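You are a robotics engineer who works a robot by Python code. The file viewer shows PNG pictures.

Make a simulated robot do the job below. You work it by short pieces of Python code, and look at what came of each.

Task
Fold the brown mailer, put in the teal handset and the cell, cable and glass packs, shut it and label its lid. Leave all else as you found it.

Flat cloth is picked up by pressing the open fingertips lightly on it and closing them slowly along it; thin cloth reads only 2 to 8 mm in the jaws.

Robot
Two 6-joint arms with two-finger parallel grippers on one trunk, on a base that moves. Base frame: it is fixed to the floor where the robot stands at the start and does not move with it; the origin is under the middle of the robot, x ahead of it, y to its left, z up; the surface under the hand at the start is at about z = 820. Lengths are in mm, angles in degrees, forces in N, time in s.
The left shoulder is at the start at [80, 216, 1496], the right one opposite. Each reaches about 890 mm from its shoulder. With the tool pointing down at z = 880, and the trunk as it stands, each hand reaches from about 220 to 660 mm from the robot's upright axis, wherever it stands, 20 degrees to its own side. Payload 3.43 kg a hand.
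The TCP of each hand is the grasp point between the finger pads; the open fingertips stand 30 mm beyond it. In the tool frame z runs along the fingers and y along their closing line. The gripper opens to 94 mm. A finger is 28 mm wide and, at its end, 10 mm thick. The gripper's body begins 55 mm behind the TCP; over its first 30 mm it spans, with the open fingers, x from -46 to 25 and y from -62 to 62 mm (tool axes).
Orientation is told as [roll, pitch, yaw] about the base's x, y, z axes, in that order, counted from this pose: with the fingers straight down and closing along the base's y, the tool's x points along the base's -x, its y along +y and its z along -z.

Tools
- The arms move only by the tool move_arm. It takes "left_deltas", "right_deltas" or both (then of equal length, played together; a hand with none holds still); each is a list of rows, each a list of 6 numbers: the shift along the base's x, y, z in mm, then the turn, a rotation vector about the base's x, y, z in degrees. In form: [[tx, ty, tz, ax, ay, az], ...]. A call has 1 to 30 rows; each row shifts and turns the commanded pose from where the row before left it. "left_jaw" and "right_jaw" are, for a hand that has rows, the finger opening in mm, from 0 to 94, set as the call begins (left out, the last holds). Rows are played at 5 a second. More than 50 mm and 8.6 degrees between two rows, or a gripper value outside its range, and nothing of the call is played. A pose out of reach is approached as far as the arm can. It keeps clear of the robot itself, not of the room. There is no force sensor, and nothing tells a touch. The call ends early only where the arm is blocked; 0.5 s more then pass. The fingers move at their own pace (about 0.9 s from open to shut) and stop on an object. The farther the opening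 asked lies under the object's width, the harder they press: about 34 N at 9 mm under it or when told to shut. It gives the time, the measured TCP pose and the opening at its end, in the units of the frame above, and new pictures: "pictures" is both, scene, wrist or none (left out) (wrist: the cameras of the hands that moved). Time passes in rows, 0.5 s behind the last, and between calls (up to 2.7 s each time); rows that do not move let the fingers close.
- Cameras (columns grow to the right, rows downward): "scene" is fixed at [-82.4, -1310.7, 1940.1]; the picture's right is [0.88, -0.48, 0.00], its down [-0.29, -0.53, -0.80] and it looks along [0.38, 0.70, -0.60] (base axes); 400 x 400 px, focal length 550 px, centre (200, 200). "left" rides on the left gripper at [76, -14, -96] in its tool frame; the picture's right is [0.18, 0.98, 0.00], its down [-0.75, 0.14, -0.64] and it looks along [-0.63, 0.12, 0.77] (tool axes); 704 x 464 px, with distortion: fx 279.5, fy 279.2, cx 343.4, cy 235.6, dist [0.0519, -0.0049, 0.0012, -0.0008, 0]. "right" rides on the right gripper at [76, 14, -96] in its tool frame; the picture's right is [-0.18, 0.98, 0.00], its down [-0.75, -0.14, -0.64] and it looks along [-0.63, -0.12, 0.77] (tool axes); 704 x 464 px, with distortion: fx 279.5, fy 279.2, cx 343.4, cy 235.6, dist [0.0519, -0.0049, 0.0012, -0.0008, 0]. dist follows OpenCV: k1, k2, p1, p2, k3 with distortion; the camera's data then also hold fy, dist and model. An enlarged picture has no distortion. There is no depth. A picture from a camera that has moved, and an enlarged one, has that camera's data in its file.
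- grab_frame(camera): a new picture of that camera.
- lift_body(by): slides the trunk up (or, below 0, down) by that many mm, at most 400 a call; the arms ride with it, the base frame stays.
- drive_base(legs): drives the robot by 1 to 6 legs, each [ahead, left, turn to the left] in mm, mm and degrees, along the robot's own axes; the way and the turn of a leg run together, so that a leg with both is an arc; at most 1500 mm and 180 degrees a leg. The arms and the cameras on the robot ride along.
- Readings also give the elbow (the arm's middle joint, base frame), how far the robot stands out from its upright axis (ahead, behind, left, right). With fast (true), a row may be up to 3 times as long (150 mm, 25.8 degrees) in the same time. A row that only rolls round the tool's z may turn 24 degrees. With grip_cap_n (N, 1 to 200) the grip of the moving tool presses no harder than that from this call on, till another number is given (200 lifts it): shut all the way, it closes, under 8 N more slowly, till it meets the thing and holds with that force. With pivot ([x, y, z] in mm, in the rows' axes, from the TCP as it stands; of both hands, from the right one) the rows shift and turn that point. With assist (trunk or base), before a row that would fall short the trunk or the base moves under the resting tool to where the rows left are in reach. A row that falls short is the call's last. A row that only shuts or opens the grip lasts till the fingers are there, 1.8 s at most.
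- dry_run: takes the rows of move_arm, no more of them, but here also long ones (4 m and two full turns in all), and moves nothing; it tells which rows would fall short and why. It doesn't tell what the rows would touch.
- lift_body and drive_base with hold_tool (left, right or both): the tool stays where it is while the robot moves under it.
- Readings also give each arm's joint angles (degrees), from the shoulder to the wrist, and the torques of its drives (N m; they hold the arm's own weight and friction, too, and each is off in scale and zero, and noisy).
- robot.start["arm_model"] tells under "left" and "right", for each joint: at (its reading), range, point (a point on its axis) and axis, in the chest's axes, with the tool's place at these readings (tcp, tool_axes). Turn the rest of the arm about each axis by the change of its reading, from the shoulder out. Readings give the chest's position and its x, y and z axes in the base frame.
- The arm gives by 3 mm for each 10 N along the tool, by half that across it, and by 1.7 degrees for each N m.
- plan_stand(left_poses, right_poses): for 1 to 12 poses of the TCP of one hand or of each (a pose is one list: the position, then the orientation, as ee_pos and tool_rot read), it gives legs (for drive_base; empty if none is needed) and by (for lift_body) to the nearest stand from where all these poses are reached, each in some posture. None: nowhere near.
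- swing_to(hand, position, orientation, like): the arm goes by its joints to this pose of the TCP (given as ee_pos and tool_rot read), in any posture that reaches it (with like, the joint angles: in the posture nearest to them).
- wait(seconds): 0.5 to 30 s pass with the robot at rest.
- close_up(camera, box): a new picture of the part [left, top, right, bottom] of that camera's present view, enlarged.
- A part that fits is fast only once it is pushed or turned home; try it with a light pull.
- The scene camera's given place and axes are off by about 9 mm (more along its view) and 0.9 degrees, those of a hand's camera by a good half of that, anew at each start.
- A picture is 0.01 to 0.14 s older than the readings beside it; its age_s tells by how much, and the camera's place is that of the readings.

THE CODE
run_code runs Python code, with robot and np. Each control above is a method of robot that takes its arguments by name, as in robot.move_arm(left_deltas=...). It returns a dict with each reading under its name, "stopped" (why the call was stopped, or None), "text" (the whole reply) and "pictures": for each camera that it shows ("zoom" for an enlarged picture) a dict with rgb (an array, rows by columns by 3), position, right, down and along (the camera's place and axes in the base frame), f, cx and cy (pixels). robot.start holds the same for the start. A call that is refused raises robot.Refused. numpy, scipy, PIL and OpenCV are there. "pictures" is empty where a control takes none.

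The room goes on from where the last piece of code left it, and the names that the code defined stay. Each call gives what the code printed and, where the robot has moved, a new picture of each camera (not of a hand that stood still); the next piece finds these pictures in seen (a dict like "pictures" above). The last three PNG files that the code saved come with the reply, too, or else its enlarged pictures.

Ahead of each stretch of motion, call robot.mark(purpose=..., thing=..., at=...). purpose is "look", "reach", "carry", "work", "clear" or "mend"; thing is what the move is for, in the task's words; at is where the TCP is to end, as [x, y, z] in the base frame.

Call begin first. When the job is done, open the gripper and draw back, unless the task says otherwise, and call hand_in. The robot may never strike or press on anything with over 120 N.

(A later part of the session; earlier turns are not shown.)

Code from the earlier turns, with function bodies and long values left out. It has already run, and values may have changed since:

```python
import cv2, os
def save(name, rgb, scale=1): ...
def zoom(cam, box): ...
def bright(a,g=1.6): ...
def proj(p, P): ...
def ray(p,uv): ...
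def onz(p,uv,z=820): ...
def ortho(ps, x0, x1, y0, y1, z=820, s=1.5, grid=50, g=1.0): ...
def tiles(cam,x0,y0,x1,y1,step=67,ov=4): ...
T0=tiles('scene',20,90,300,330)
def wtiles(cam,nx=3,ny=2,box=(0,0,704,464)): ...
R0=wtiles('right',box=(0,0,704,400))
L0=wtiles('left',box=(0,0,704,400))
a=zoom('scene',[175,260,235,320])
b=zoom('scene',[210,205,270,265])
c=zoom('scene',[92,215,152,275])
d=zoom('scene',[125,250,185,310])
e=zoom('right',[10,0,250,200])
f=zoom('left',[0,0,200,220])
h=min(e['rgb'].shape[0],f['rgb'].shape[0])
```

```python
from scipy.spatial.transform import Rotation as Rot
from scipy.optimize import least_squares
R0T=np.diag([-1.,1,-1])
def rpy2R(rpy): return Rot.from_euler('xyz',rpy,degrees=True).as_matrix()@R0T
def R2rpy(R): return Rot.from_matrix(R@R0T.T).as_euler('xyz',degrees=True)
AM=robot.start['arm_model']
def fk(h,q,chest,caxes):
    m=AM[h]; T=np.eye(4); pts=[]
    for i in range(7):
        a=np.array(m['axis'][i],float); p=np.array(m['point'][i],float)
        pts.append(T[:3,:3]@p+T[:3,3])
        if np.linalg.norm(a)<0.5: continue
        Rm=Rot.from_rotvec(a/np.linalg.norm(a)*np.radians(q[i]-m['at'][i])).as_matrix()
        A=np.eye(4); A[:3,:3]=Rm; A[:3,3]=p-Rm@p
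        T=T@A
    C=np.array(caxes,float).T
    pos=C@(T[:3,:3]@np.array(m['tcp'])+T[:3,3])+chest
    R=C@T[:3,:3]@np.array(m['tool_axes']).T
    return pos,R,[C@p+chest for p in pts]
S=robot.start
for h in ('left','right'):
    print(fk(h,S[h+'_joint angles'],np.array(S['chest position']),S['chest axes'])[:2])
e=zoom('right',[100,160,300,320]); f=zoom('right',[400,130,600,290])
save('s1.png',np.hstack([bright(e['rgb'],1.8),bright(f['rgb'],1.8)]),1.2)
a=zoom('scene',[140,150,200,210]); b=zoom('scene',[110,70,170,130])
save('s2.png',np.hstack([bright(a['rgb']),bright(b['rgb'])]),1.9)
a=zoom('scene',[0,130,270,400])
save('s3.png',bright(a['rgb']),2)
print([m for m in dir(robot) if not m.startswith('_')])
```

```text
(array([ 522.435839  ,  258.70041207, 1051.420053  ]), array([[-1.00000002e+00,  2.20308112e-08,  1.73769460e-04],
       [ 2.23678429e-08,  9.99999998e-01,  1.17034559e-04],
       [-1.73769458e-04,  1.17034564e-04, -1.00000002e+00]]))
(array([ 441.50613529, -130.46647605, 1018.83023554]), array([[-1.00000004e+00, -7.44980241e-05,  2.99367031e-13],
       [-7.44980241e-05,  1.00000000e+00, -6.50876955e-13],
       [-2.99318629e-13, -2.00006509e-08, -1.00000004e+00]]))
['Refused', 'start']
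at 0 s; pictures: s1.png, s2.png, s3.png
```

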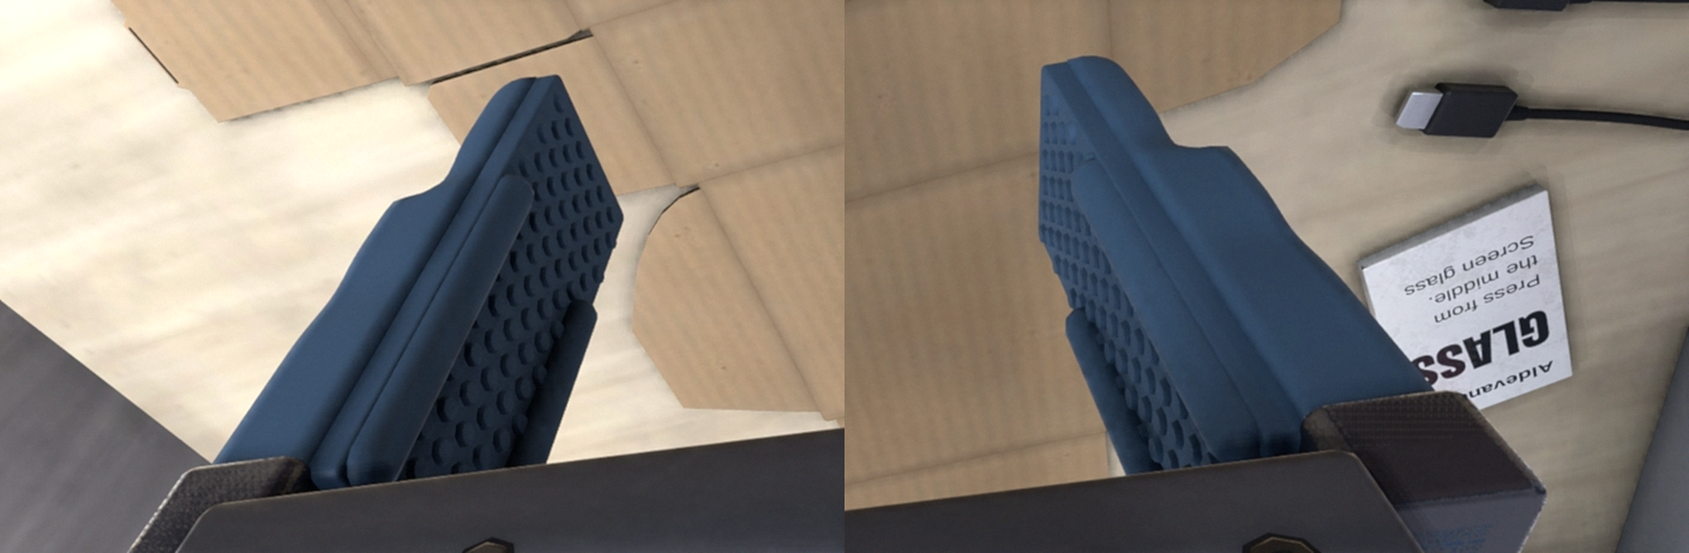

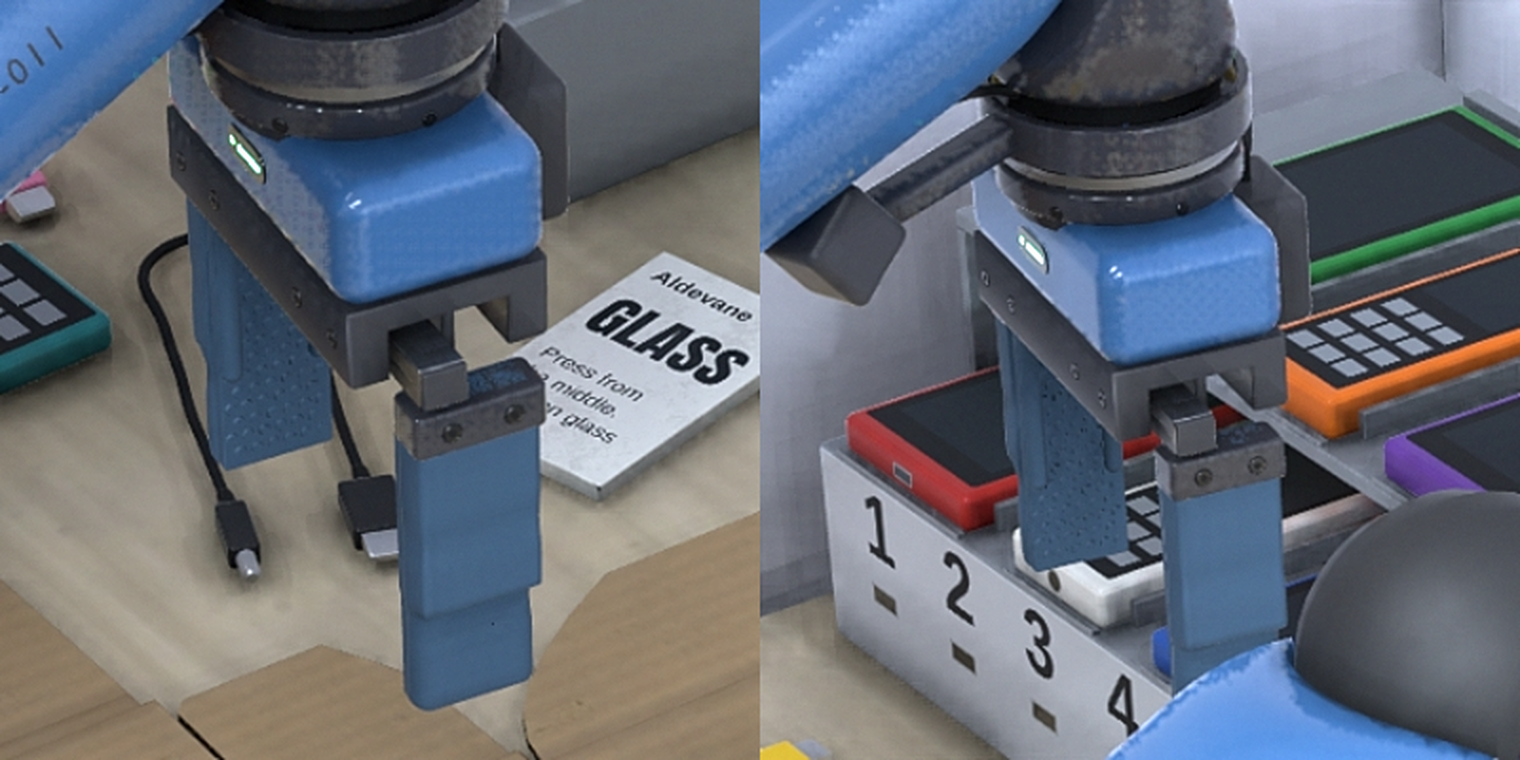

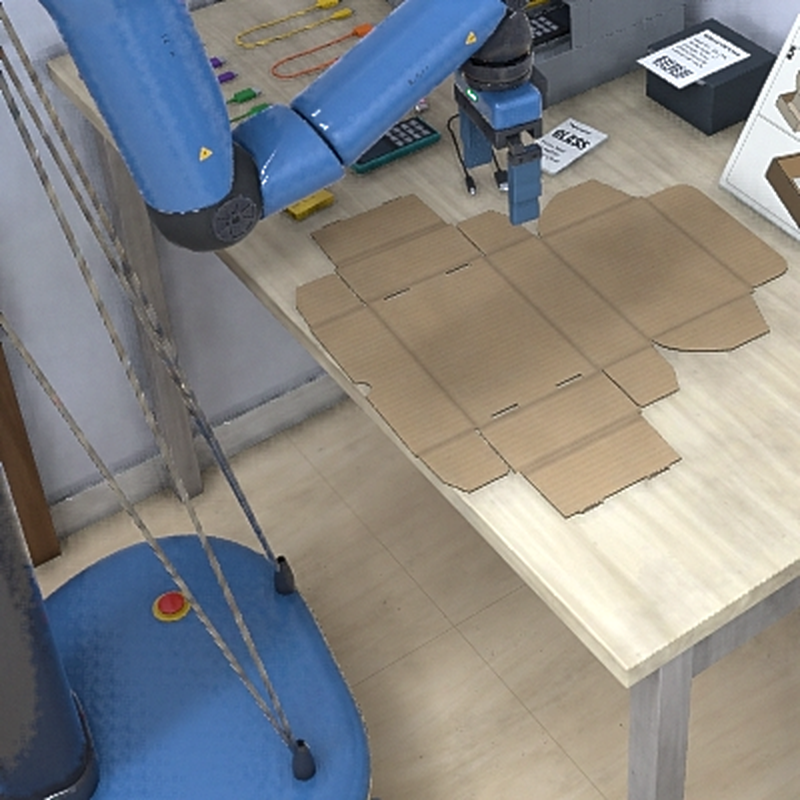

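```python
ST={k:v for k,v in robot.start.items() if k!='pictures'}
def pose(h,s=None):
    s=s or ST
    return np.array(s[h+'_ee_pos'],float), rpy2R(s[h+'_tool_rot'])
def mark_pts(p,P,col=(255,0,0),img=None,sc=1):
    img=p['rgb'].copy() if img is None else img
    for u in proj(p,P):
        cv2.drawMarker(img,(int(round(u[0]*sc)),int(round(u[1]*sc))),col,cv2.MARKER_CROSS,9,1)
    return img
FZ={}
ims=[]
for h,boxes in (('right',([200,170,310,250],[390,135,500,215])),('left',([170,130,280,210],[385,170,495,250]))):
    row=[]
    t,R=pose(h)
    for b in boxes:
        p=zoom(h,b); FZ[(h,len(row))]=p
        P=np.array([[sx*14,sy*47,30] for sx in(-1,1) for sy in (-1,1)])@R.T+t
        row.append(mark_pts(p,P,img=bright(p['rgb'],1.7).copy()))
        print(h,proj(p,P).round(1).tolist(), p['f'])
    ims.append(np.hstack(row))
save('s1.png',np.vstack(ims))
```

```text
right [[417.4, 335.0], [1380.1, 187.7], [304.4, 92.4], [1386.2, -95.9]] 1612.1
right [[-668.0, 536.3], [297.5, 388.5], [-781.3, 292.9], [303.6, 104.1]] 1616.9
left [[488.4, 433.8], [1457.3, 578.8], [479.7, 151.4], [1569.2, 336.6]] 1618.6
left [[-734.3, 205.1], [230.6, 349.5], [-743.0, -76.2], [342.1, 108.2]] 1612.1
at 0 s; pictures: s1.png
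```

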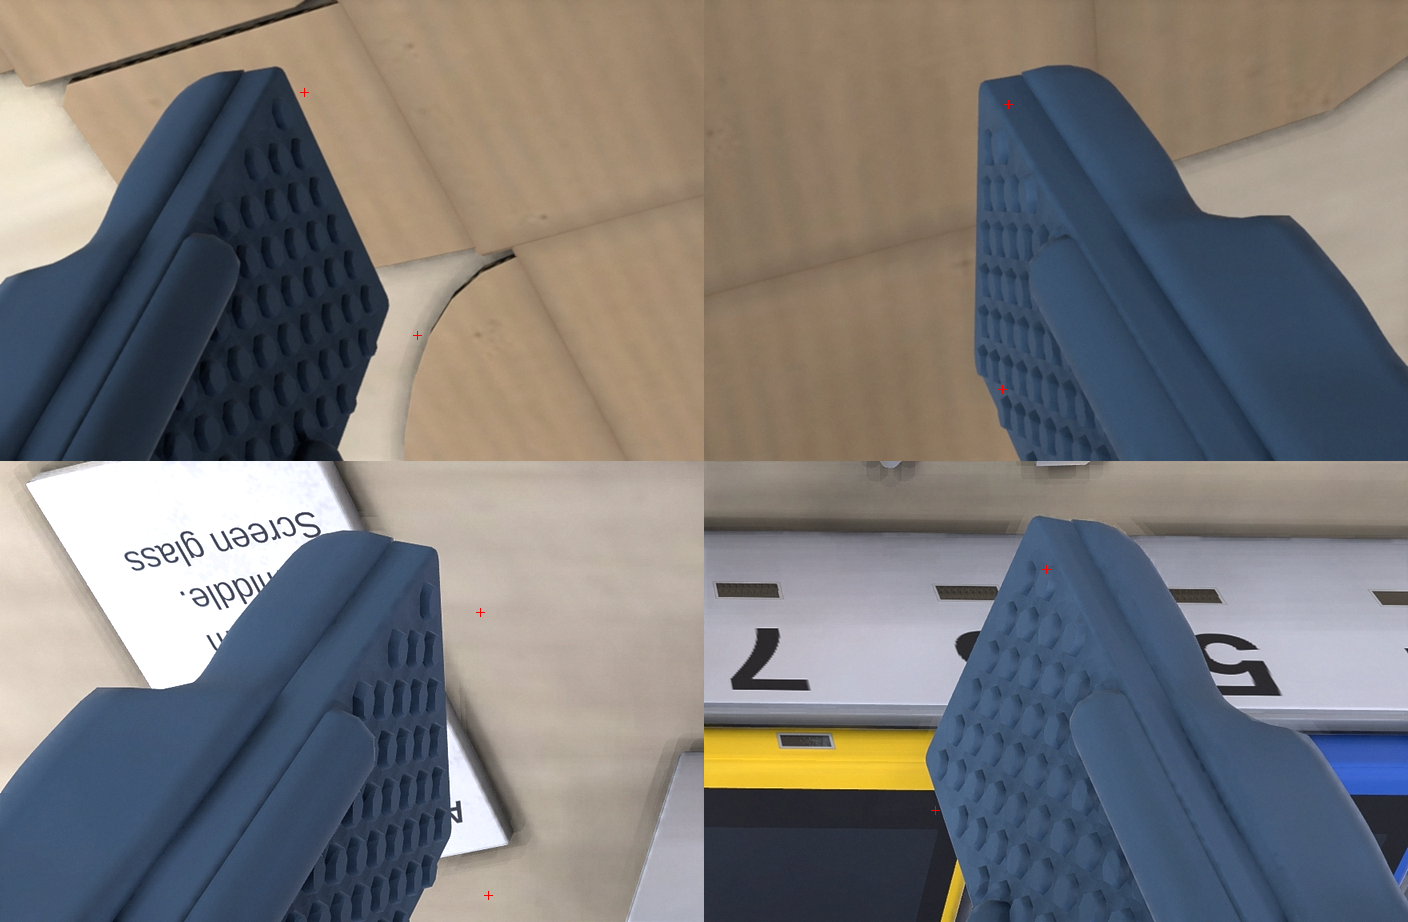

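```python
CAL={c:np.zeros(6) for c in ('scene','left','right')}
def tag(ps,cam):
    for p in (ps if isinstance(ps,list) else [ps]): p['cam']=cam
    return ps
tag(T0,'scene'); tag(R0,'right'); tag(L0,'left')
for (h,i),p in FZ.items(): p['cam']=h
_zoom=zoom
def zoom(cam,box):
    p=robot.close_up(camera=cam, box=box)['pictures']['zoom']; p['cam']=cam; return p
def cal(p,d=None):
    d=CAL[p['cam']] if d is None else d
    A=np.stack([p['right'],p['down'],p['along']],1)
    U,_,Vt=np.linalg.svd(A); A=U@Vt
    A2=A@Rot.from_rotvec(np.radians(d[3:])).as_matrix()
    q=dict(p); q['position']=p['position']+A@d[:3]; q['right'],q['down'],q['along']=A2.T
    return q
def cals(ps): return [cal(p) for p in ps]
OBS=[]  # (pic, uv, point name, sigma px)
FIX=[]  # (pic, uv, world point, sigma)
def addo(p,px,x1,y1,s,name,sig=1.0,z=820):
    P=np.array([x1-px[1]/s,y1-px[0]/s,z]); uv=proj(p,P)[0]
    d=np.linalg.norm(P-p['position'])
    OBS.append((p,uv,name,sig*p['f']/d))
F={'a':((1057,698),(1054,722),None),'b':((1035,501),(1034,527),None),'c':((927,502),(925,527),None),
'd':((828,679),(830,704),None),'e':((815,566),(819,591),None),'f':((493,599),(501,626),None),'g':((865,238),(865,263),None),
'h':((773,205),(773,232),None),'i':((266,581),(279,607),None),'j':((373,485),(383,513),(1059,520)),'k':((378,286),None,(1061,324)),'l':((463,236),None,(1143,271))}
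for n,(s_,r_,l_) in F.items():
    addo(T0[0],s_,850,300,1.5,'T'+n)
    if r_: addo(R0[0],r_,850,300,1.5,'T'+n)
    if l_: addo(L0[0],l_,850,750,1.5,'T'+n)
G={'g1':((189,231),(203,260),(881,270)),'g2':((334,338),(344,367),(1021,373)),'g3':(None,(262,400),(939,409))}
for n,(s_,r_,l_) in G.items():
    if s_: addo(T0[0],s_,850,300,1.5,n)
    if r_: addo(R0[0],r_,850,300,1.5,n)
    if l_: addo(L0[0],l_,850,750,1.5,n)
TIP=[('right',0,(282,66),1,-1),('right',0,(390,305),-1,-1),('right',1,(277,80),1,1),('right',1,(270,369),-1,1),
('left',0,(438,86),1,-1),('left',0,(451,367),-1,-1),('left',1,(330,54),1,1),('left',1,(222,301),-1,1)]
TIPPOSE={h:pose(h,robot.start) for h in ('left','right')}
PTS={}; ZT=[822.]
def BA(zprior=(822,4),verbose=True):
    names=sorted({o[2] for o in OBS})
    for n in names:
        if n not in PTS:
            o=[o for o in OBS if o[2]==n][0]; PTS[n]=onz(cal(o[0]),o[1],822)
    x0=np.concatenate([CAL['scene'],CAL['left'],CAL['right'],ZT,[13.5,47.5,30]]+[PTS[n] for n in names])
    ix={n:22+3*i for i,n in enumerate(names)}
    def res(x):
        C={'scene':x[0:6],'left':x[6:12],'right':x[12:18]}; r=[]
        cache={}
        for p,uv,n,s in OBS:
            if id(p) not in cache: cache[id(p)]=cal(p,C[p['cam']])
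            r+=list((proj(cache[id(p)],x[ix[n]:ix[n]+3])[0]-uv)/s)
        for p,uv,P,s in FIX:
            if id(p) not in cache: cache[id(p)]=cal(p,C[p['cam']])
            r+=list((proj(cache[id(p)],P)[0]-uv)/s)
        for h,i,uv,sx,sy in TIP:
            t,R=TIPPOSE[h]; P=R@np.array([sx*x[19],sy*x[20],x[21]])+t
            r+=list((proj(cal(FZ[(h,i)],C[h]),P)[0]-uv)/3)
        for n in names:
            if n[0]=='T': r.append((x[ix[n]+2]-x[18])/0.7)
        r+=list(C['scene']/np.array([6,6,10,.55,.55,.55]))
        for h in('left','right'): r+=list(C[h]/np.array([3.5,3.5,5,.35,.35,.35]))
        r+=[(x[18]-zprior[0])/zprior[1],(x[19]-13.5)/0.7,(x[20]-47.5)/0.7,(x[21]-30)/0.3]
        return np.array(r)
    s=least_squares(res,x0,loss='soft_l1',f_scale=2); x=s.x
    CAL['scene'],CAL['left'],CAL['right']=x[0:6],x[6:12],x[12:18]; ZT[0]=x[18]
    for n in names: PTS[n]=x[ix[n]:ix[n]+3]
    cov=np.linalg.pinv(s.jac.T@s.jac); sd=np.sqrt(np.diag(cov))
    if verbose:
        print('rms',np.sqrt(np.mean(s.fun**2)).round(2),'max',np.abs(s.fun).max().round(1))
        for i,c in enumerate(('scene','left','right')): print(c,CAL[c].round(2),sd[6*i:6*i+6].round(2))
        print('z',x[18].round(2),sd[18].round(2),'tip',x[19:22].round(2))
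    return s
np.set_printoptions(suppress=True,linewidth=160)
s=BA()
for n in PTS: print(n,PTS[n].round(1))
```

```text
rms 0.49 max 2.2
scene [-8.05 -1.91  4.68 -0.22 -0.21 -0.53] [5.29 4.69 7.4  0.15 0.17 0.2 ]
left [ 1.92  4.53  2.87 -0.06  0.08 -0.11] [0.72 0.73 1.67 0.24 0.25 0.14]
right [ 1.88  2.66 -0.89  0.07  0.22 -0.38] [0.6  0.68 1.71 0.21 0.2  0.13]
z 820.84 2.01 tip [13.66 47.28 30.02]
Ta [ 372.4 -403.5  820.7]
Tb [ 503.  -388.4  820.9]
Tc [ 502.4 -315.9  820.6]
Td [ 383.4 -252.8  820.8]
Te [ 458.6 -244.2  821.1]
Tf [433.9 -31.8 820.9]
Tg [ 677.6 -273.5  820.9]
Th [ 698.6 -212.2  820.7]
Ti [445.1 116.9 820.9]
Tj [508.8  47.5 821.1]
Tk [640.2  45.8 820.9]
Tl [675.2  -8.7 820.7]
g1 [673.8 166.6 823.6]
g2 [605.7  73.6 822.1]
g3 [582.3 127.7 822.4]
at 0 s; pictures: none, as the robot has not moved
```

```python
def plane_view(ps,O,ex,ey,a0,a1,b0,b1,s=3,grid=10,g=1.3,lab=50):
    # up=+a (ex), left=+b (ey)
    H=int((a1-a0)*s); W=int((b1-b0)*s)
    A,B=np.meshgrid(a1-np.arange(H)/s,b1-np.arange(W)/s,indexing='ij')
    P=O+A.reshape(-1,1)*ex+B.reshape(-1,1)*ey
    out=np.zeros((H,W,3),np.uint8)
    if isinstance(ps,dict): ps=[ps]
    for p in ps:
        U=proj(cal(p),P).reshape(H,W,2).astype(np.float32)
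        h,w=p['rgb'].shape[:2]
        m=(U[...,0]>1)&(U[...,0]<w-2)&(U[...,1]>1)&(U[...,1]<h-2)
        im=cv2.remap(np.ascontiguousarray(p['rgb']),U[...,0],U[...,1],cv2.INTER_CUBIC)
        out[m]=im[m]
    out=bright(out,g).copy()
    if grid:
        for a in range(int(np.ceil(a0/grid))*grid,int(a1),grid):
            r=int(round((a1-a)*s))
            if a%lab==0: cv2.putText(out,str(a),(2,r+4),0,0.4,(255,255,0),1)
            for b in range(int(np.ceil(b0/grid))*grid,int(b1),grid):
                c=int(round((b1-b)*s))
                if a%lab==0 and b%lab==0: cv2.drawMarker(out,(c,r),(255,0,0),cv2.MARKER_CROSS,7,1)
                elif r<H and c<W: out[r,c]=(255,0,0)
        for b in range(int(np.ceil(b0/lab))*lab,int(b1),lab):
            c=int((b1-b)*s); cv2.putText(out,str(b),(c-14,12),0,0.4,(255,255,0),1)
    return out
def s2w(px): return onz(cal(T0[0]),proj(T0[0],[850-px[1]/1.5,300-px[0]/1.5,820])[0],ZT[0])
sl=[s2w(p) for p in [(493,599),(504,713),(815,566),(828,679)]]
O=np.mean(sl,0); ey=(sl[0]+sl[1]-sl[2]-sl[3]); ey/=np.linalg.norm(ey); ez=np.array([0,0,1.]); ex=np.cross(ey,ez)
print(O,np.degrees(np.arctan2(ex[1],ex[0])))
save('s1.png',plane_view(T0,O,ex,ey,-160,160,-280,20,s=4,g=1.5))
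save('s2.png',plane_view(T0,O,ex,ey,110,370,-200,200,s=4,g=1.5))
save('s3.png',plane_view(T0,O,ex,ey,-160,160,-20,280,s=4,g=1.5))
```

```text
[ 408.93318171 -141.95229412  820.83926405] 6.5976947231402585
at 0 s; pictures: s1.png, s2.png, s3.png
```

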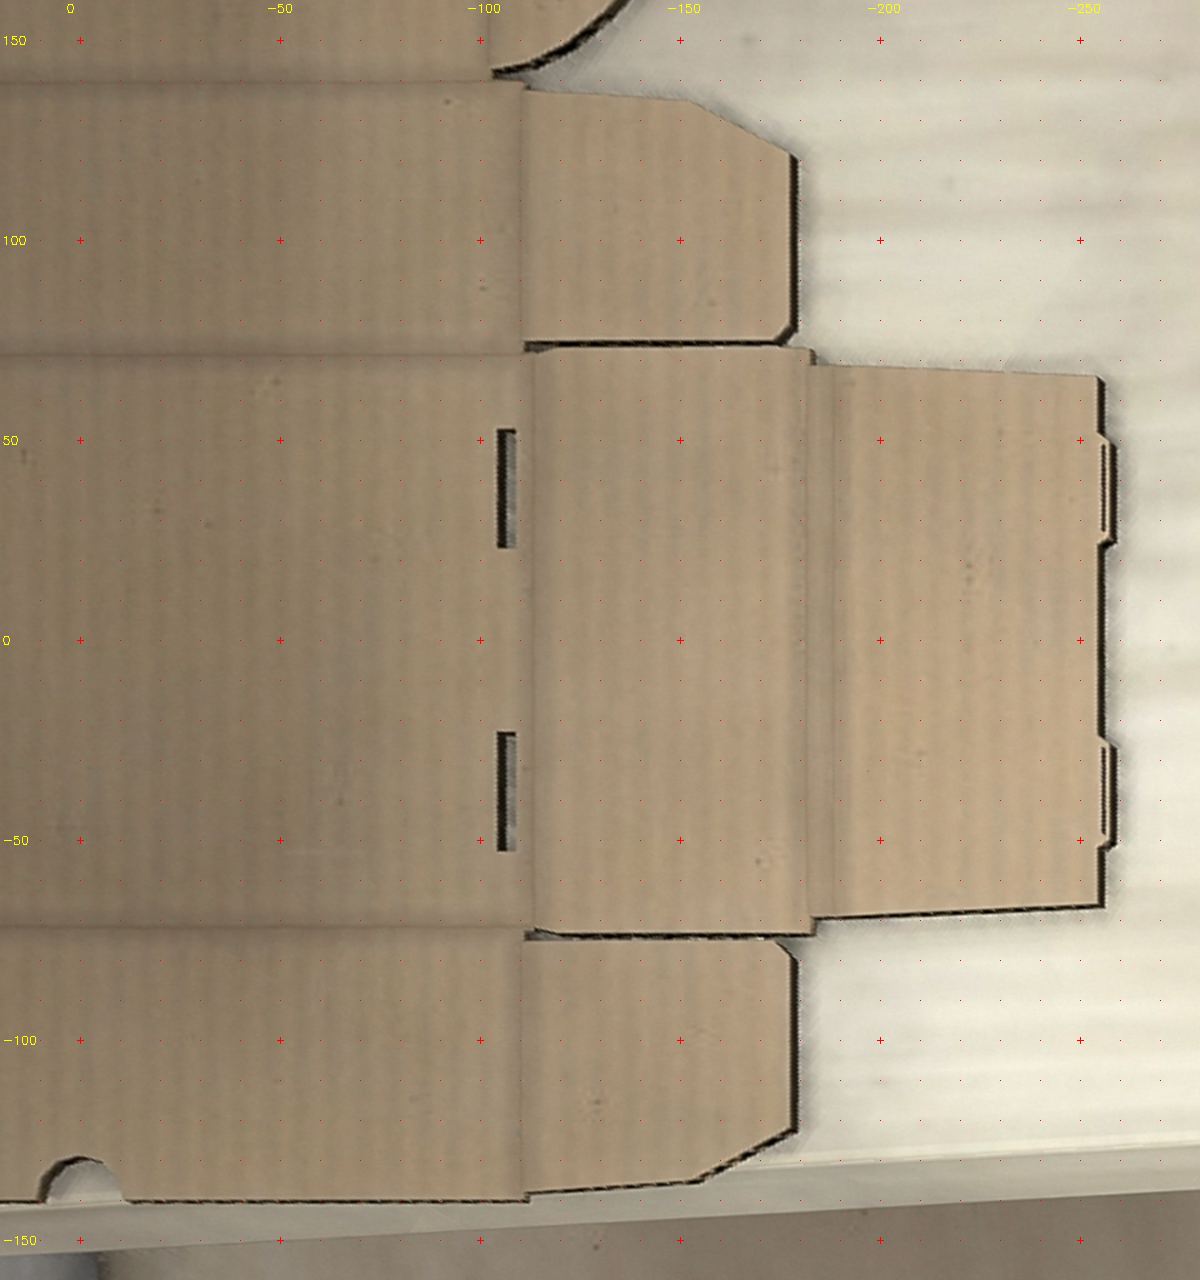

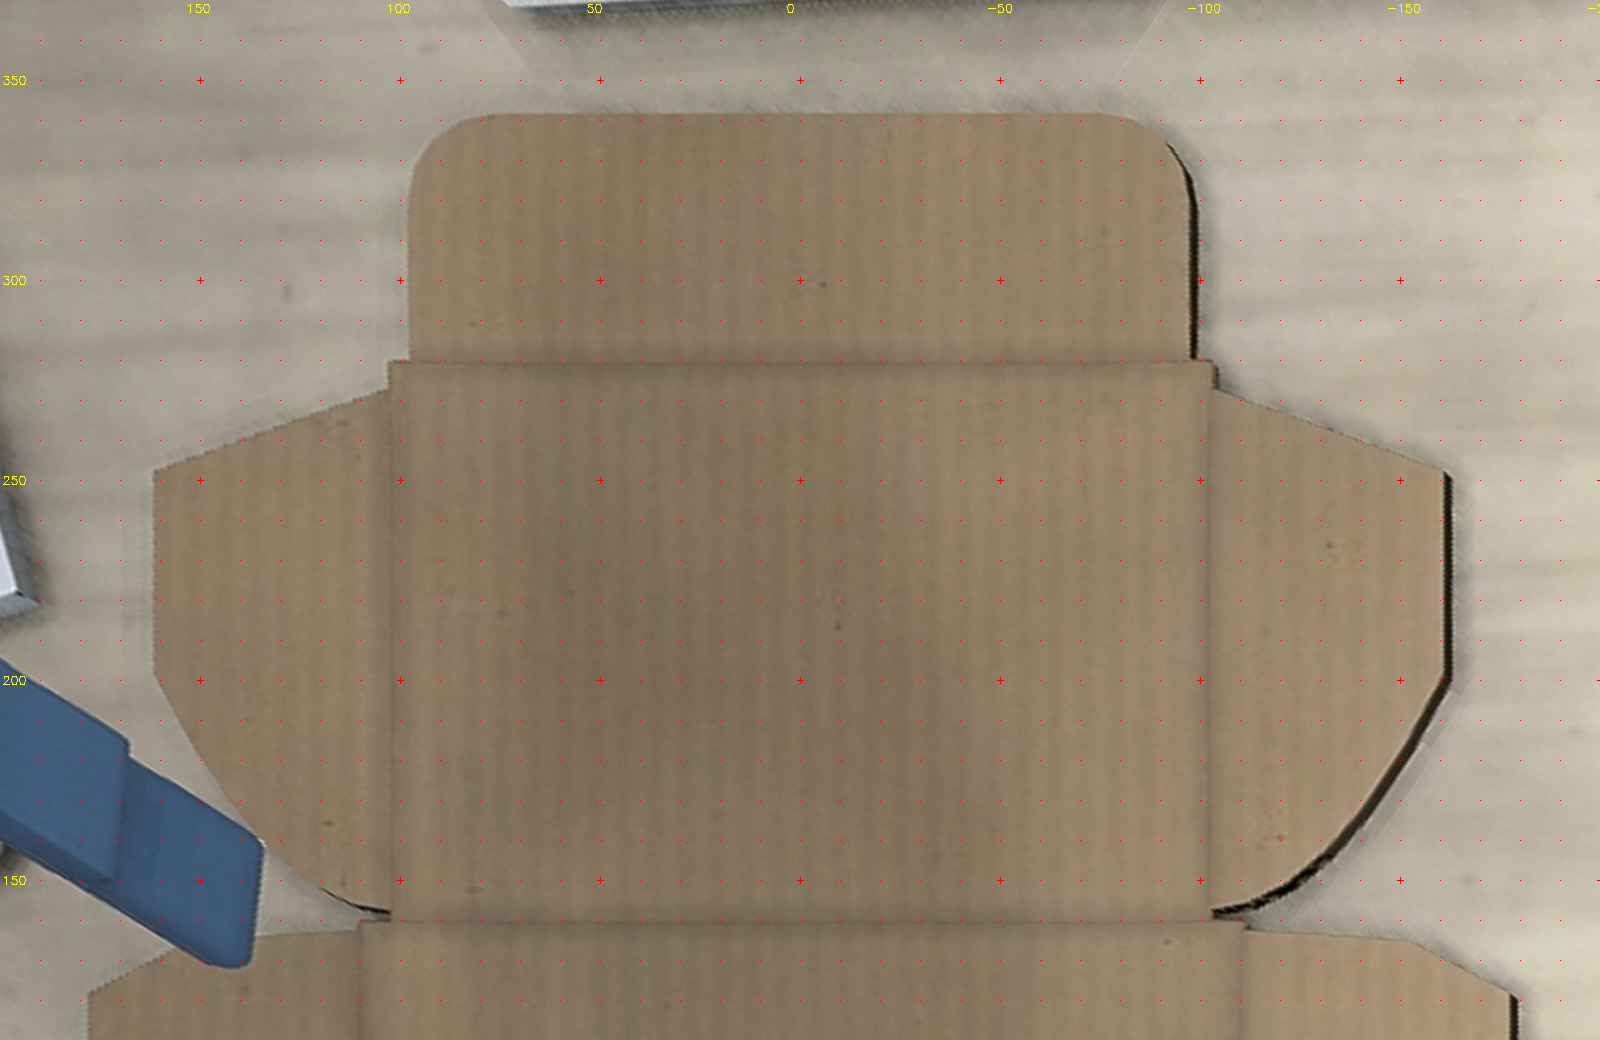

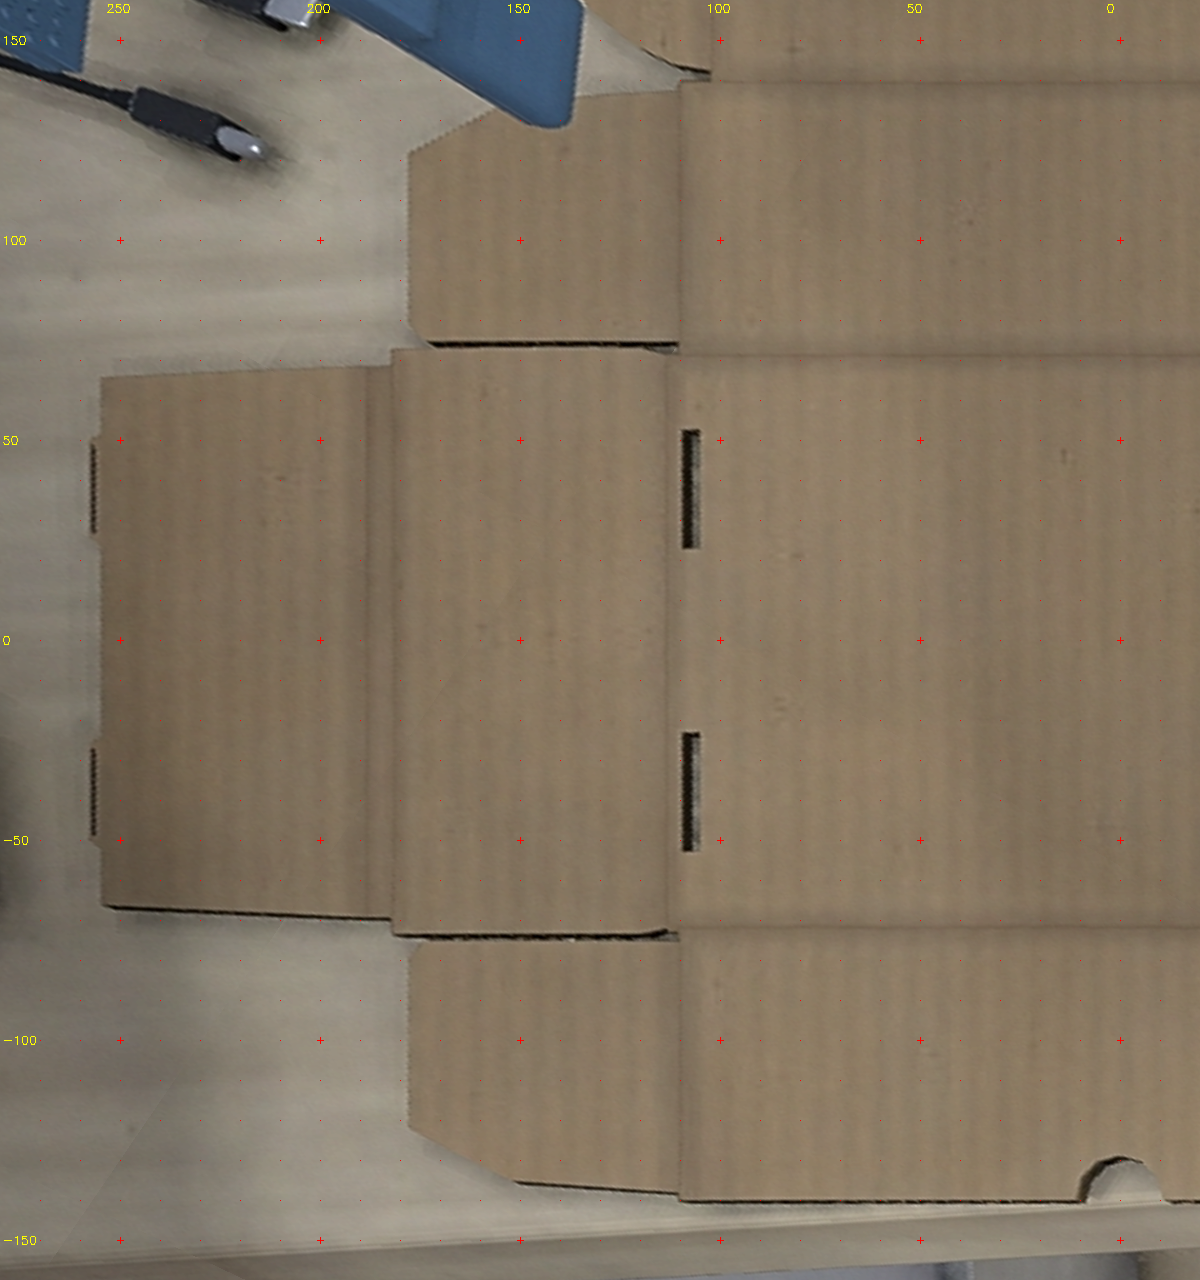

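```python
a=zoom('scene',[200,200,400,400]); b=zoom('right',[0,180,200,464])
save('s1.png',bright(a['rgb']),2); save('s2.png',bright(b['rgb'],1.5),1.5)
for z in (820,900,950,1000,1050): print(z,onz(cal(tag(robot.start['pictures']['scene'],'scene')),(287,291),z).round(), onz(cal(tag(robot.start['pictures']['scene'],'scene')),(400,222),z).round())
for px in [(211,357),(291,306),(370,232)]: print(onz(cal(robot.start['pictures']['scene']),px,819).round())
c=zoom('scene',[0,0,400,400]); save('s3.png',bright(c['rgb']),2.2)
```

```text
820 [ 632. -482.  820.] [1129. -403.  820.]
900 [ 580. -540.  900.] [1042. -468.  900.]
950 [ 548. -577.  950.] [ 988. -508.  950.]
1000 [ 516. -614. 1000.] [ 934. -548. 1000.]
1050 [ 484. -650. 1050.] [ 879. -588. 1050.]
[ 339. -575.  819.]
[ 610. -531.  819.]
[1011. -395.  819.]
at 0 s; pictures: s1.png, s2.png, s3.png
```

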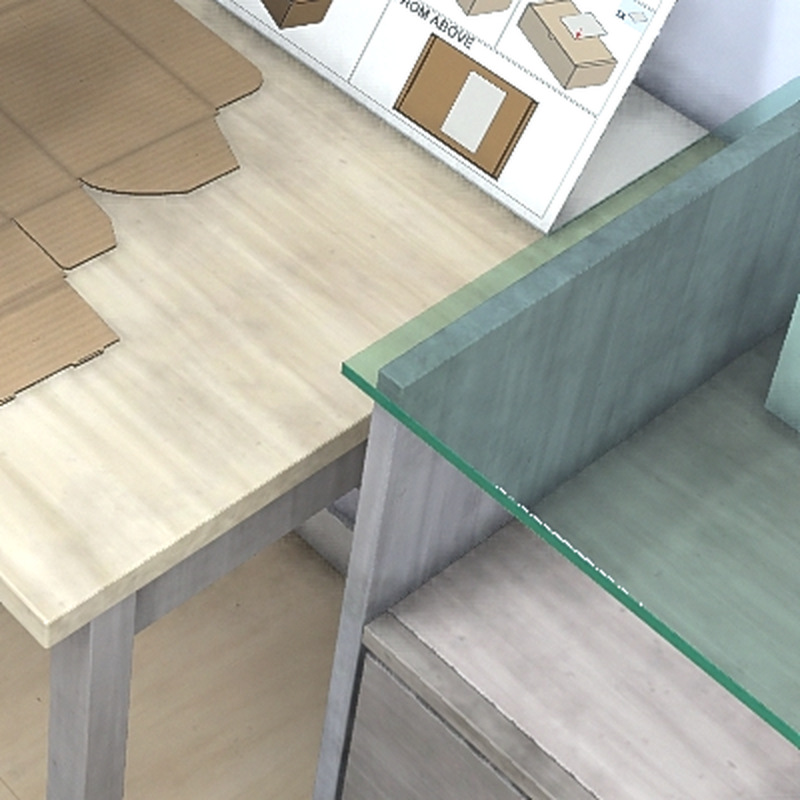

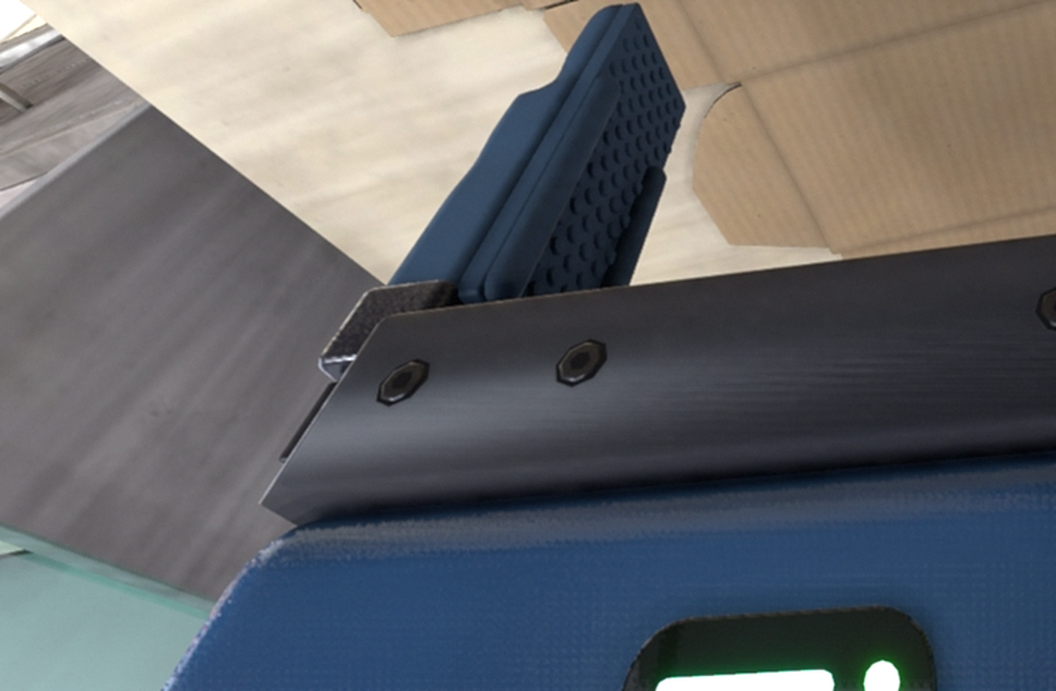

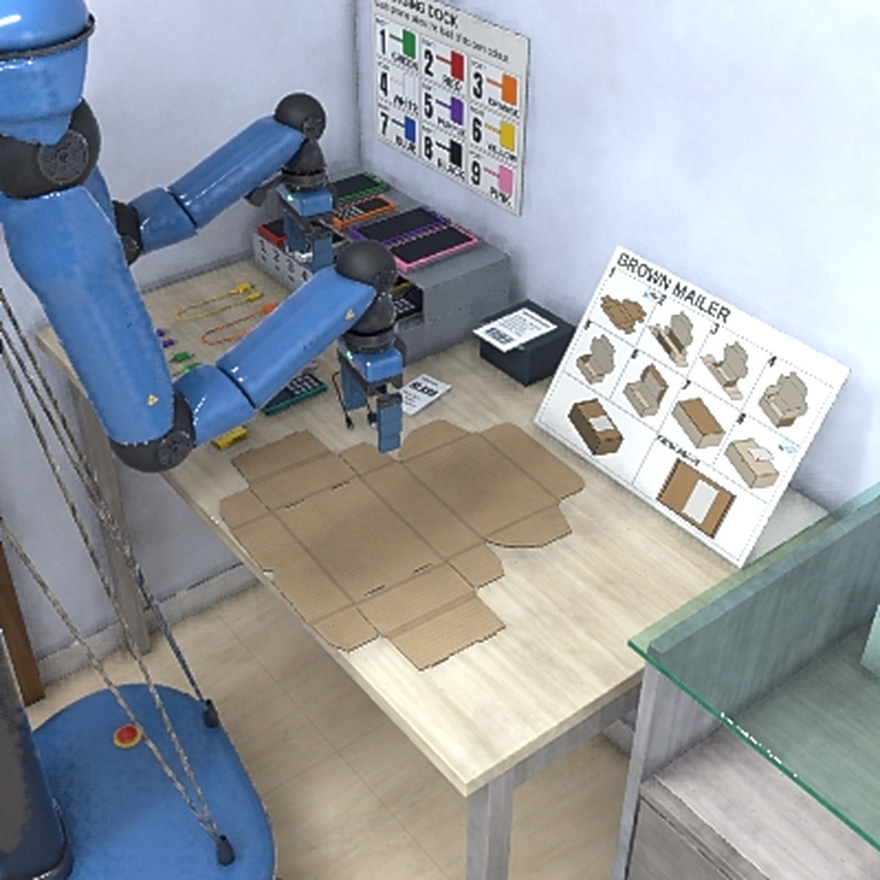

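```python
pr=cal(b); ps=cal(robot.start['pictures']['scene'])
n=np.cross(ray(pr,(0,525/1.5)),ray(pr,(210/1.5,603/1.5)))
for px in [(286,291),(400,218)]:
    d=ray(ps,px); t=(pr['position']-ps['position'])@n/(d@n); print('cabinet top edge',(ps['position']+t*d).round())
n=np.cross(ray(pr,(0,215/1.5)),ray(pr,(145/1.5,103/1.5)))
for px in [(294,302),(283,399)]:
    d=ray(ps,px); t=(pr['position']-ps['position'])@n/(d@n); print('cabinet front',(ps['position']+t*d).round())

IDX=[0,1,3,4,5,6]
def ik(h,pos,R,q0,chest,caxes):
    rng=np.array(AM[h]['range'])[IDX]
    def f(x):
        q=np.zeros(7); q[IDX]=x
        p,Rr,_=fk(h,q,chest,caxes)
        return np.concatenate([p-pos,Rot.from_matrix(Rr@R.T).as_rotvec()*200])
    s=least_squares(f,np.array(q0,float)[IDX],method='lm',xtol=1e-6,ftol=1e-6)
    q=np.zeros(7); q[IDX]=s.x
    marg=np.minimum(s.x-rng[:,0],rng[:,1]-s.x)
    return q,np.linalg.norm(s.fun),marg.min()
BO=O.copy(); BR=np.stack([ex,ey,ez],1)
def W(p): return BO+BR@np.asarray(p,float)
def B(P): return BR.T@(np.asarray(P,float)-BO)
def unit(v): v=np.asarray(v,float); return v/np.linalg.norm(v)
def toolR(z,x=None,y=None):
    z=unit(z)
    if x is not None:
        x=np.asarray(x,float); x=unit(x-z*(x@z)); y=np.cross(z,x)
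    else:
        y=np.asarray(y,float); y=unit(y-z*(y@z)); x=np.cross(y,z)
    return np.stack([x,y,z],1)
def zdir(tilt,az): # tilt from straight down, toward azimuth az (0=+a, 90=+b)
    t,a=np.radians([tilt,az]); return np.array([np.sin(t)*np.cos(a),np.sin(t)*np.sin(a),-np.cos(t)])
def test(h,tip,Rb,d,lat,zc):
    chest=W([-d,lat,0]); chest[2]=zc
    pos=W(np.array(tip)-Rb[:,2]*30)
    q,e,m=ik(h,pos,BR@Rb,robot.start[h+'_joint angles'],chest,BR.T)
    el=B(fk(h,q,chest,BR.T)[2][3])
    return q,e,m,el
cands={
 'Lpin':('left',(10,40,0),toolR(zdir(10,0),x=(-1,0,0))),
 'Rfront':('right',(-140,-90,-5),toolR(zdir(45,10),x=(-1,0,-1))),
 'Rfront2':('right',(-40,-90,45),toolR(zdir(45,10),x=(-1,0,-1))),
 'Rflap0':('right',(225,-161,0),toolR(zdir(4,90),x=(-1,0,0))),
 'Rflap1':('right',(225,-140,20),toolR(zdir(65,90),x=(-1,0,0))),
 'Rflap2':('right',(50,-140,220),toolR(zdir(80,90),y=(1,0,0))),
 'Rside0':('right',(0,-255,0),toolR(zdir(4,90),x=(-1,0,0))),
 'Rside1':('right',(0,-230,40),toolR(zdir(55,90),x=(-1,0,0))),
 'Rsq':('right',(0,-110,20),toolR(zdir(5,0),x=(-1,0,0))),
 'Rearf':('right',(-90,-160,25),toolR(zdir(15,0),x=(-1,0,0))),
 'Rearb':('right',(85,-160,25),toolR(zdir(45,90),x=(-1,0,0))),
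}
for d,zc in ((410,1494),(410,1400),(460,1400),(460,1330)):
    print('--',d,zc)
    for n,(h,tip,Rb) in cands.items():
        q,e,m,el=test(h,tip,Rb,d,0,zc); print(n,q[IDX].round(),round(e,1),round(m),el.round())
```

```text
cabinet top edge [ 526. -599.  982.]
cabinet top edge [ 960. -525.  987.]
cabinet front [ 544. -612.  946.]
cabinet front [ 544. -630.  567.]
-- 410 1494
Lpin [-30.   0.  82.  -5. -74.  31.] 0.0 41 [-298.  197.  311.]
Rfront [-75. -32.  93. -53. -53. 102.] 0.0 32 [-373. -370.  346.]
Rfront2 [-37. -28. 101. -33. -37.  54.] 0.0 38 [-438. -298.  335.]
Rflap0 [ -4.  45.  12.   5. -54.   2.] 19.6 10 [ -47. -196.  445.]
Rflap1 [ 12.  40.  12.  61. -68. -39.] 80.3 10 [ -77. -271.  418.]
Rflap2 [  22.   10.   76.   77. -111.   81.] 0.0 4 [-240. -252.  322.]
Rside0 [ 10.  -2.  85.   4. -84. -10.] 0.0 31 [-306. -220.  310.]
Rside1 [  32.   11.   57.   45. -101.  -36.] 0.0 14 [-239. -273.  325.]
Rsq [-19.  -4.  91.  -2. -82.  19.] 0.0 33 [-319. -212.  309.]
Rearf [-17. -25. 108.  -5. -68.  18.] 0.0 39 [-447. -252.  330.]
Rearb [ 15.  18.  51.  43. -85. -25.] 0.0 30 [-188. -253.  340.]
-- 410 1400
Lpin [-30.  -1. 101.  -5. -91.  30.] 0.0 24 [-306.  202.  216.]
Rfront [-75. -39. 115. -46. -62.  89.] 0.0 27 [-383. -407.  274.]
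Rfront2 [-37. -32. 121. -25. -51.  44.] 0.0 26 [-456. -311.  251.]
Rflap0 [ -4.  37.  46.   4. -83.   3.] 0.0 32 [ -85. -199.  311.]
Rflap1 [ 14.  45.  12.  61. -80. -35.] 35.2 10 [ -55. -282.  350.]
Rflap2 [  22.    9.   94.   85. -114.  100.] 0.0 1 [-244. -251.  227.]
Rside0 [  10.   -3.  103.    4. -101.   -9.] 0.0 14 [-315. -218.  215.]
Rside1 [  32.    6.   82.   50. -115.  -21.] 0.0 0 [-268. -255.  223.]
Rsq [-19.  -4. 108.  -2. -99.  19.] 0.0 16 [-321. -212.  215.]
Rearf [-17. -27. 126.  -4. -85.  17.] 0.0 21 [-456. -255.  240.]
Rearb [  15.   12.   77.   44. -100.  -11.] 0.0 15 [-221. -245.  233.]
-- 460 1400
Lpin [-27.   5.  93.  -4. -89.  26.] 0.0 26 [-316.  184.  222.]
Rfront [-52. -35. 114. -39. -49.  67.] 0.0 31 [-492. -357.  262.]
Rfront2 [-29. -25. 117. -17. -50.  32.] 0.0 30 [-483. -272.  234.]
Rflap0 [ -4.  54.  12.   4. -65.   2.] 10.3 10 [ -65. -196.  398.]
Rflap1 [ 12.  47.  12.  61. -75. -32.] 62.6 10 [ -95. -276.  361.]
Rflap2 [  20.   16.   83.   83. -111.   97.] 0.0 4 [-250. -263.  242.]
Rside0 [   8.    4.   95.    4. -100.   -8.] 0.0 15 [-316. -225.  221.]
Rside1 [  29.   13.   73.   50. -110.  -21.] 0.0 5 [-276. -272.  235.]
Rsq [-16.   3. 100.  -1. -98.  16.] 0.0 17 [-325. -200.  220.]
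Rearf [-14. -19. 120.  -3. -87.  13.] 0.0 27 [-460. -235.  225.]
Rearb [ 13.  21.  64.  44. -96. -13.] 0.0 19 [-220. -254.  255.]
-- 460 1330
Lpin [ -27.    7.  104.   -5. -102.   25.] 0.0 13 [-308.  179.  154.]
Rfront [-52. -38. 127. -34. -58.  59.] 0.0 20 [-501. -368.  201.]
Rfront2 [-29. -24. 129. -15. -63.  27.] 0.0 18 [-481. -271.  164.]
Rflap0 [ -4.  47.  39.   4. -86.   3.] 0.0 29 [ -89. -197.  292.]
Rflap1 [ 13.  52.  12.  61. -83. -28.] 34.4 10 [ -80. -283.  315.]
Rflap2 [  20.   18.   94.   88. -112.  110.] 0.0 3 [-240. -266.  177.]
Rside0 [   8.    6.  105.    4. -112.   -7.] 0.0 3 [-306. -227.  153.]
Rside1 [  29.   12.   86.   55. -118.  -10.] 0.0 -3 [-281. -270.  163.]
Rsq [ -16.    6.  110.   -1. -110.   16.] 0.0 5 [-311. -195.  152.]
Rearf [ -14.  -16.  131.   -4. -100.   13.] 0.0 15 [-446. -231.  151.]
Rearb [  13.   20.   78.   46. -105.   -3.] 0.0 10 [-226. -252.  181.]
at 0 s; pictures: none, as the robot has not moved
```

```python
def rotm(ax,deg): return Rot.from_rotvec(unit(ax)*np.radians(deg)).as_matrix()
def hinge(p,ax,deg):
    T=np.eye(4); R=rotm(ax,deg); T[:3,:3]=R; T[:3,3]=np.array(p,float)-R@np.array(p,float); return T
def ap(T,P): P=np.asarray(P,float); return P@T[:3,:3].T+T[:3,3]
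HZ=-1.0
PAN={'base':(None,None,None,[(-71.5,-113.3),(-71.5,113.3),(71.5,113.3),(71.5,-113.3)]),
 'F':('base',(-71.5,0),(0,1,0),[(-71.5,-110.3),(-139.7,-110.3),(-139.7,110.3),(-71.5,110.3)]),
 'K':('base',(71.5,0),(0,-1,0),[(71.5,-110.3),(139.7,-110.3),(139.7,110.3),(71.5,110.3)]),
 'lid':('K',(139.7,0),(0,-1,0),[(139.7,-102.3),(279.5,-102.3),(279.5,102.3),(139.7,102.3)]),
 'tuck':('lid',(279.5,0),(0,-1,0),[(279.5,-97.5),(322,-97.5),(335,-92),(341.5,-78),(341.5,78),(335,92),(322,97.5),(279.5,97.5)])}
for sd,s in (('L',1),('R',-1)):
    ear=[(75,110.3),(75,173.5),(79,177.5),(121.5,177.5),(135,152),(137.5,110.3)]
    PAN['eF'+sd]=('F',(0,s*110.3),(s,0,0),[(-a,s*b) for a,b in ear])
    PAN['eK'+sd]=('K',(0,s*110.3),(s,0,0),[(a,s*b) for a,b in ear])
    PAN['o'+sd]=('base',(0,s*113.3),(s,0,0),[(-73,s*113.3),(-73,s*181.5),(73,s*181.5),(73,s*113.3)])
    PAN['s'+sd]=('o'+sd,(0,s*181.5),(s,0,0),[(-69,s*181.5),(-69,s*188),(69,s*188),(69,s*181.5)])
    PAN['i'+sd]=('s'+sd,(0,s*188),(s,0,0),[(-69,s*188),(-66,s*254.3),(-51,s*254.3),(-49,s*257.3),(-26,s*257.3),(-24,s*254.3),(24,s*254.3),(26,s*257.3),(49,s*257.3),(51,s*254.3),(66,s*254.3),(69,s*188)])
    PAN['f'+sd]=('lid',(0,s*102.3),(s,0,0),[(142.5,s*102.3),(144,s*111),(149,s*121),(157,s*131),(168,s*140),(201.5,s*161.3),(252,s*161.3),(273,s*102.3)])
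ANG={n:0. for n in PAN if n!='base'}
def panT(ang):
    T={'base':np.eye(4)}
    for n,(par,p,ax,poly) in PAN.items():
        if par: T[n]=T[par]@hinge((p[0],p[1],HZ),ax,ang.get(n,0))
    return T
def panpts(ang,z=0):
    T=panT(ang); return {n:ap(T[n],[(a,b,z) for a,b in PAN[n][3]]) for n in PAN}
def overlay(p,ang=None,g=1.4,sc=1,col=(0,255,0),only=None):
    ang=ANG if ang is None else ang
    img=cv2.resize(bright(p['rgb'],g),None,fx=sc,fy=sc,interpolation=cv2.INTER_CUBIC); q=cal(p)
    for n,P in panpts(ang,HZ).items():
        if only and n not in only: continue
        P=P@BR.T+BO; P=np.vstack([P,P[:1]])
        for i in range(len(P)-1):
            U=(proj(q,np.linspace(P[i],P[i+1],8))+0.5)*sc-0.5
            if np.abs(U).max()<8000: cv2.polylines(img,[np.round(U*16).astype(np.int32)],False,col,1,cv2.LINE_AA,4)
    return img
def boxpts(x0,x1,y0,y1,z0,z1,st=5):
    xs,ys,zs=[np.linspace(a,b,max(2,int(abs(b-a)/st)+1)) for a,b in ((x0,x1),(y0,y1),(z0,z1))]
    G=np.stack(np.meshgrid(xs,ys,zs,indexing='ij'),-1).reshape(-1,3)
    m=np.isin(G[:,0],xs[[0,-1]])|np.isin(G[:,1],ys[[0,-1]])|np.isin(G[:,2],zs[[0,-1]])
    return G[m]
def cylpts(r,z0,z1):
    t=np.linspace(0,2*np.pi,32,endpoint=False)
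    return np.array([(r*np.cos(a),r*np.sin(a),z) for z in np.arange(z0,z1+.1,7) for a in t])
def sph(c,r,n=400):
    i=np.arange(n)+.5; ph=np.arccos(1-2*i/n); th=np.pi*(1+5**.5)*i
    return np.array(c)+r*np.stack([np.cos(th)*np.sin(ph),np.sin(th)*np.sin(ph),np.cos(ph)],1)
_G={}
def grip(h,w):
    k=(h,round(w))
    if k not in _G:
        w=round(w); s=1 if h=='right' else -1
        d={}
        for nm,sg in (('f-',-1),('f+',1)):
            d[nm]=np.vstack([boxpts(-14,14,sg*w/2,sg*(w/2+10),4,30,3),boxpts(-15,15,sg*w/2,sg*(w/2+15),-60,4,3)])
        d['body']=np.vstack([boxpts(-25,25,-52,52,-108,-55),boxpts(-46,-25,-35,35,-120,-62),cylpts(38,-170,-108)])
        d['cam']=np.vstack([sph((85,16*s,-107),24),np.linspace((35,0,-130),(85,16*s,-107),8)])
        d['wrist']=sph((0,0,-205),48)
        _G[k]=d
    return _G[k]
from matplotlib.path import Path as MPath
def polydist(Q,poly):
    poly=np.array(poly,float); A=poly; Bq=np.roll(poly,-1,0); D=Bq-A
    t=np.clip(((Q[:,None,:2]-A)*D).sum(-1)/(D*D).sum(-1),0,1)
    d=np.linalg.norm(Q[:,None,:2]-(A+t[...,None]*D),axis=-1).min(1)
    d[MPath(poly).contains_points(Q[:,:2])]=0
    return np.hypot(d,Q[:,2]-HZ)-1
def clear(h,tcp,R,w,ang,thr=12,skip=()):
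    T=panT(ang); out={}
    for part,P in grip(h,w).items():
        P=P@R.T+tcp
        on=P[:,0]>-139-0.047*P[:,1]
        if on.any():
            z=P[on,2].min()+2
            if z<thr: out[part+'/table']=round(z,1)
        for n in PAN:
            if n in skip: continue
            d=polydist(ap(np.linalg.inv(T[n]),P),PAN[n][3]).min()
            if d<thr and not (part+'/table' in out and abs(T[n][2,2])>0.999 and abs(T[n][2,3])<1 and d>3): out[part+'/'+n]=round(d,1)
    return {k:float(v) for k,v in out.items()}
def at(pt,R,loc): return np.asarray(pt,float)-R@np.asarray(loc,float)   # TCP for tool point loc at pt
def earpose(th,psi,gam,ins,w=4,r0=105):
    T=panT({'K':th,'eKR':psi})['eKR']
    g=np.radians(gam)
    R=T[:3,:3]@toolR((-np.sin(g),np.cos(g),0),y=(0,0,1))
    c=ap(T,(r0,-177.5+ins,HZ))   # point of the ear between the pads
    return at(c,R,(0,0,16)),R
def iktest(h,poses,d,zc,lat=0):
    chest=W([-d,lat,0]); chest[2]=zc; q=robot.start[h+'_joint angles']; out=[]
    for tcp,R in poses:
        q,e,m=ik(h,W(tcp),BR@R,q,chest,BR.T); out.append((q[IDX].round(),round(e,1),round(m)))
    return out
seq=[(0,35,-10,20),(20,30,-5,20),(45,18,10,20),(70,8,28,20),(90,2,38,20),(110,0,42,20),(130,0,45,20)]
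P=[earpose(*s) for s in seq]
for s,(t,R) in zip(seq,P): print(s,t.round(),clear('right',t,R,4,{'K':s[0],'eKR':s[1],'F':90},skip=('eKR',)))
for d,zc in ((430,1400),(430,1450),(400,1420)):
    print(d,zc)
    for o in iktest('right',P,d,zc): print(o)
```

```text
Traceback (most recent call last):
  File "code12", line 62, in <module>
    from matplotlib.path import Path as MPath
ModuleNotFoundError: No module named 'matplotlib'
at 0 s; pictures: none, as the robot has not moved
```

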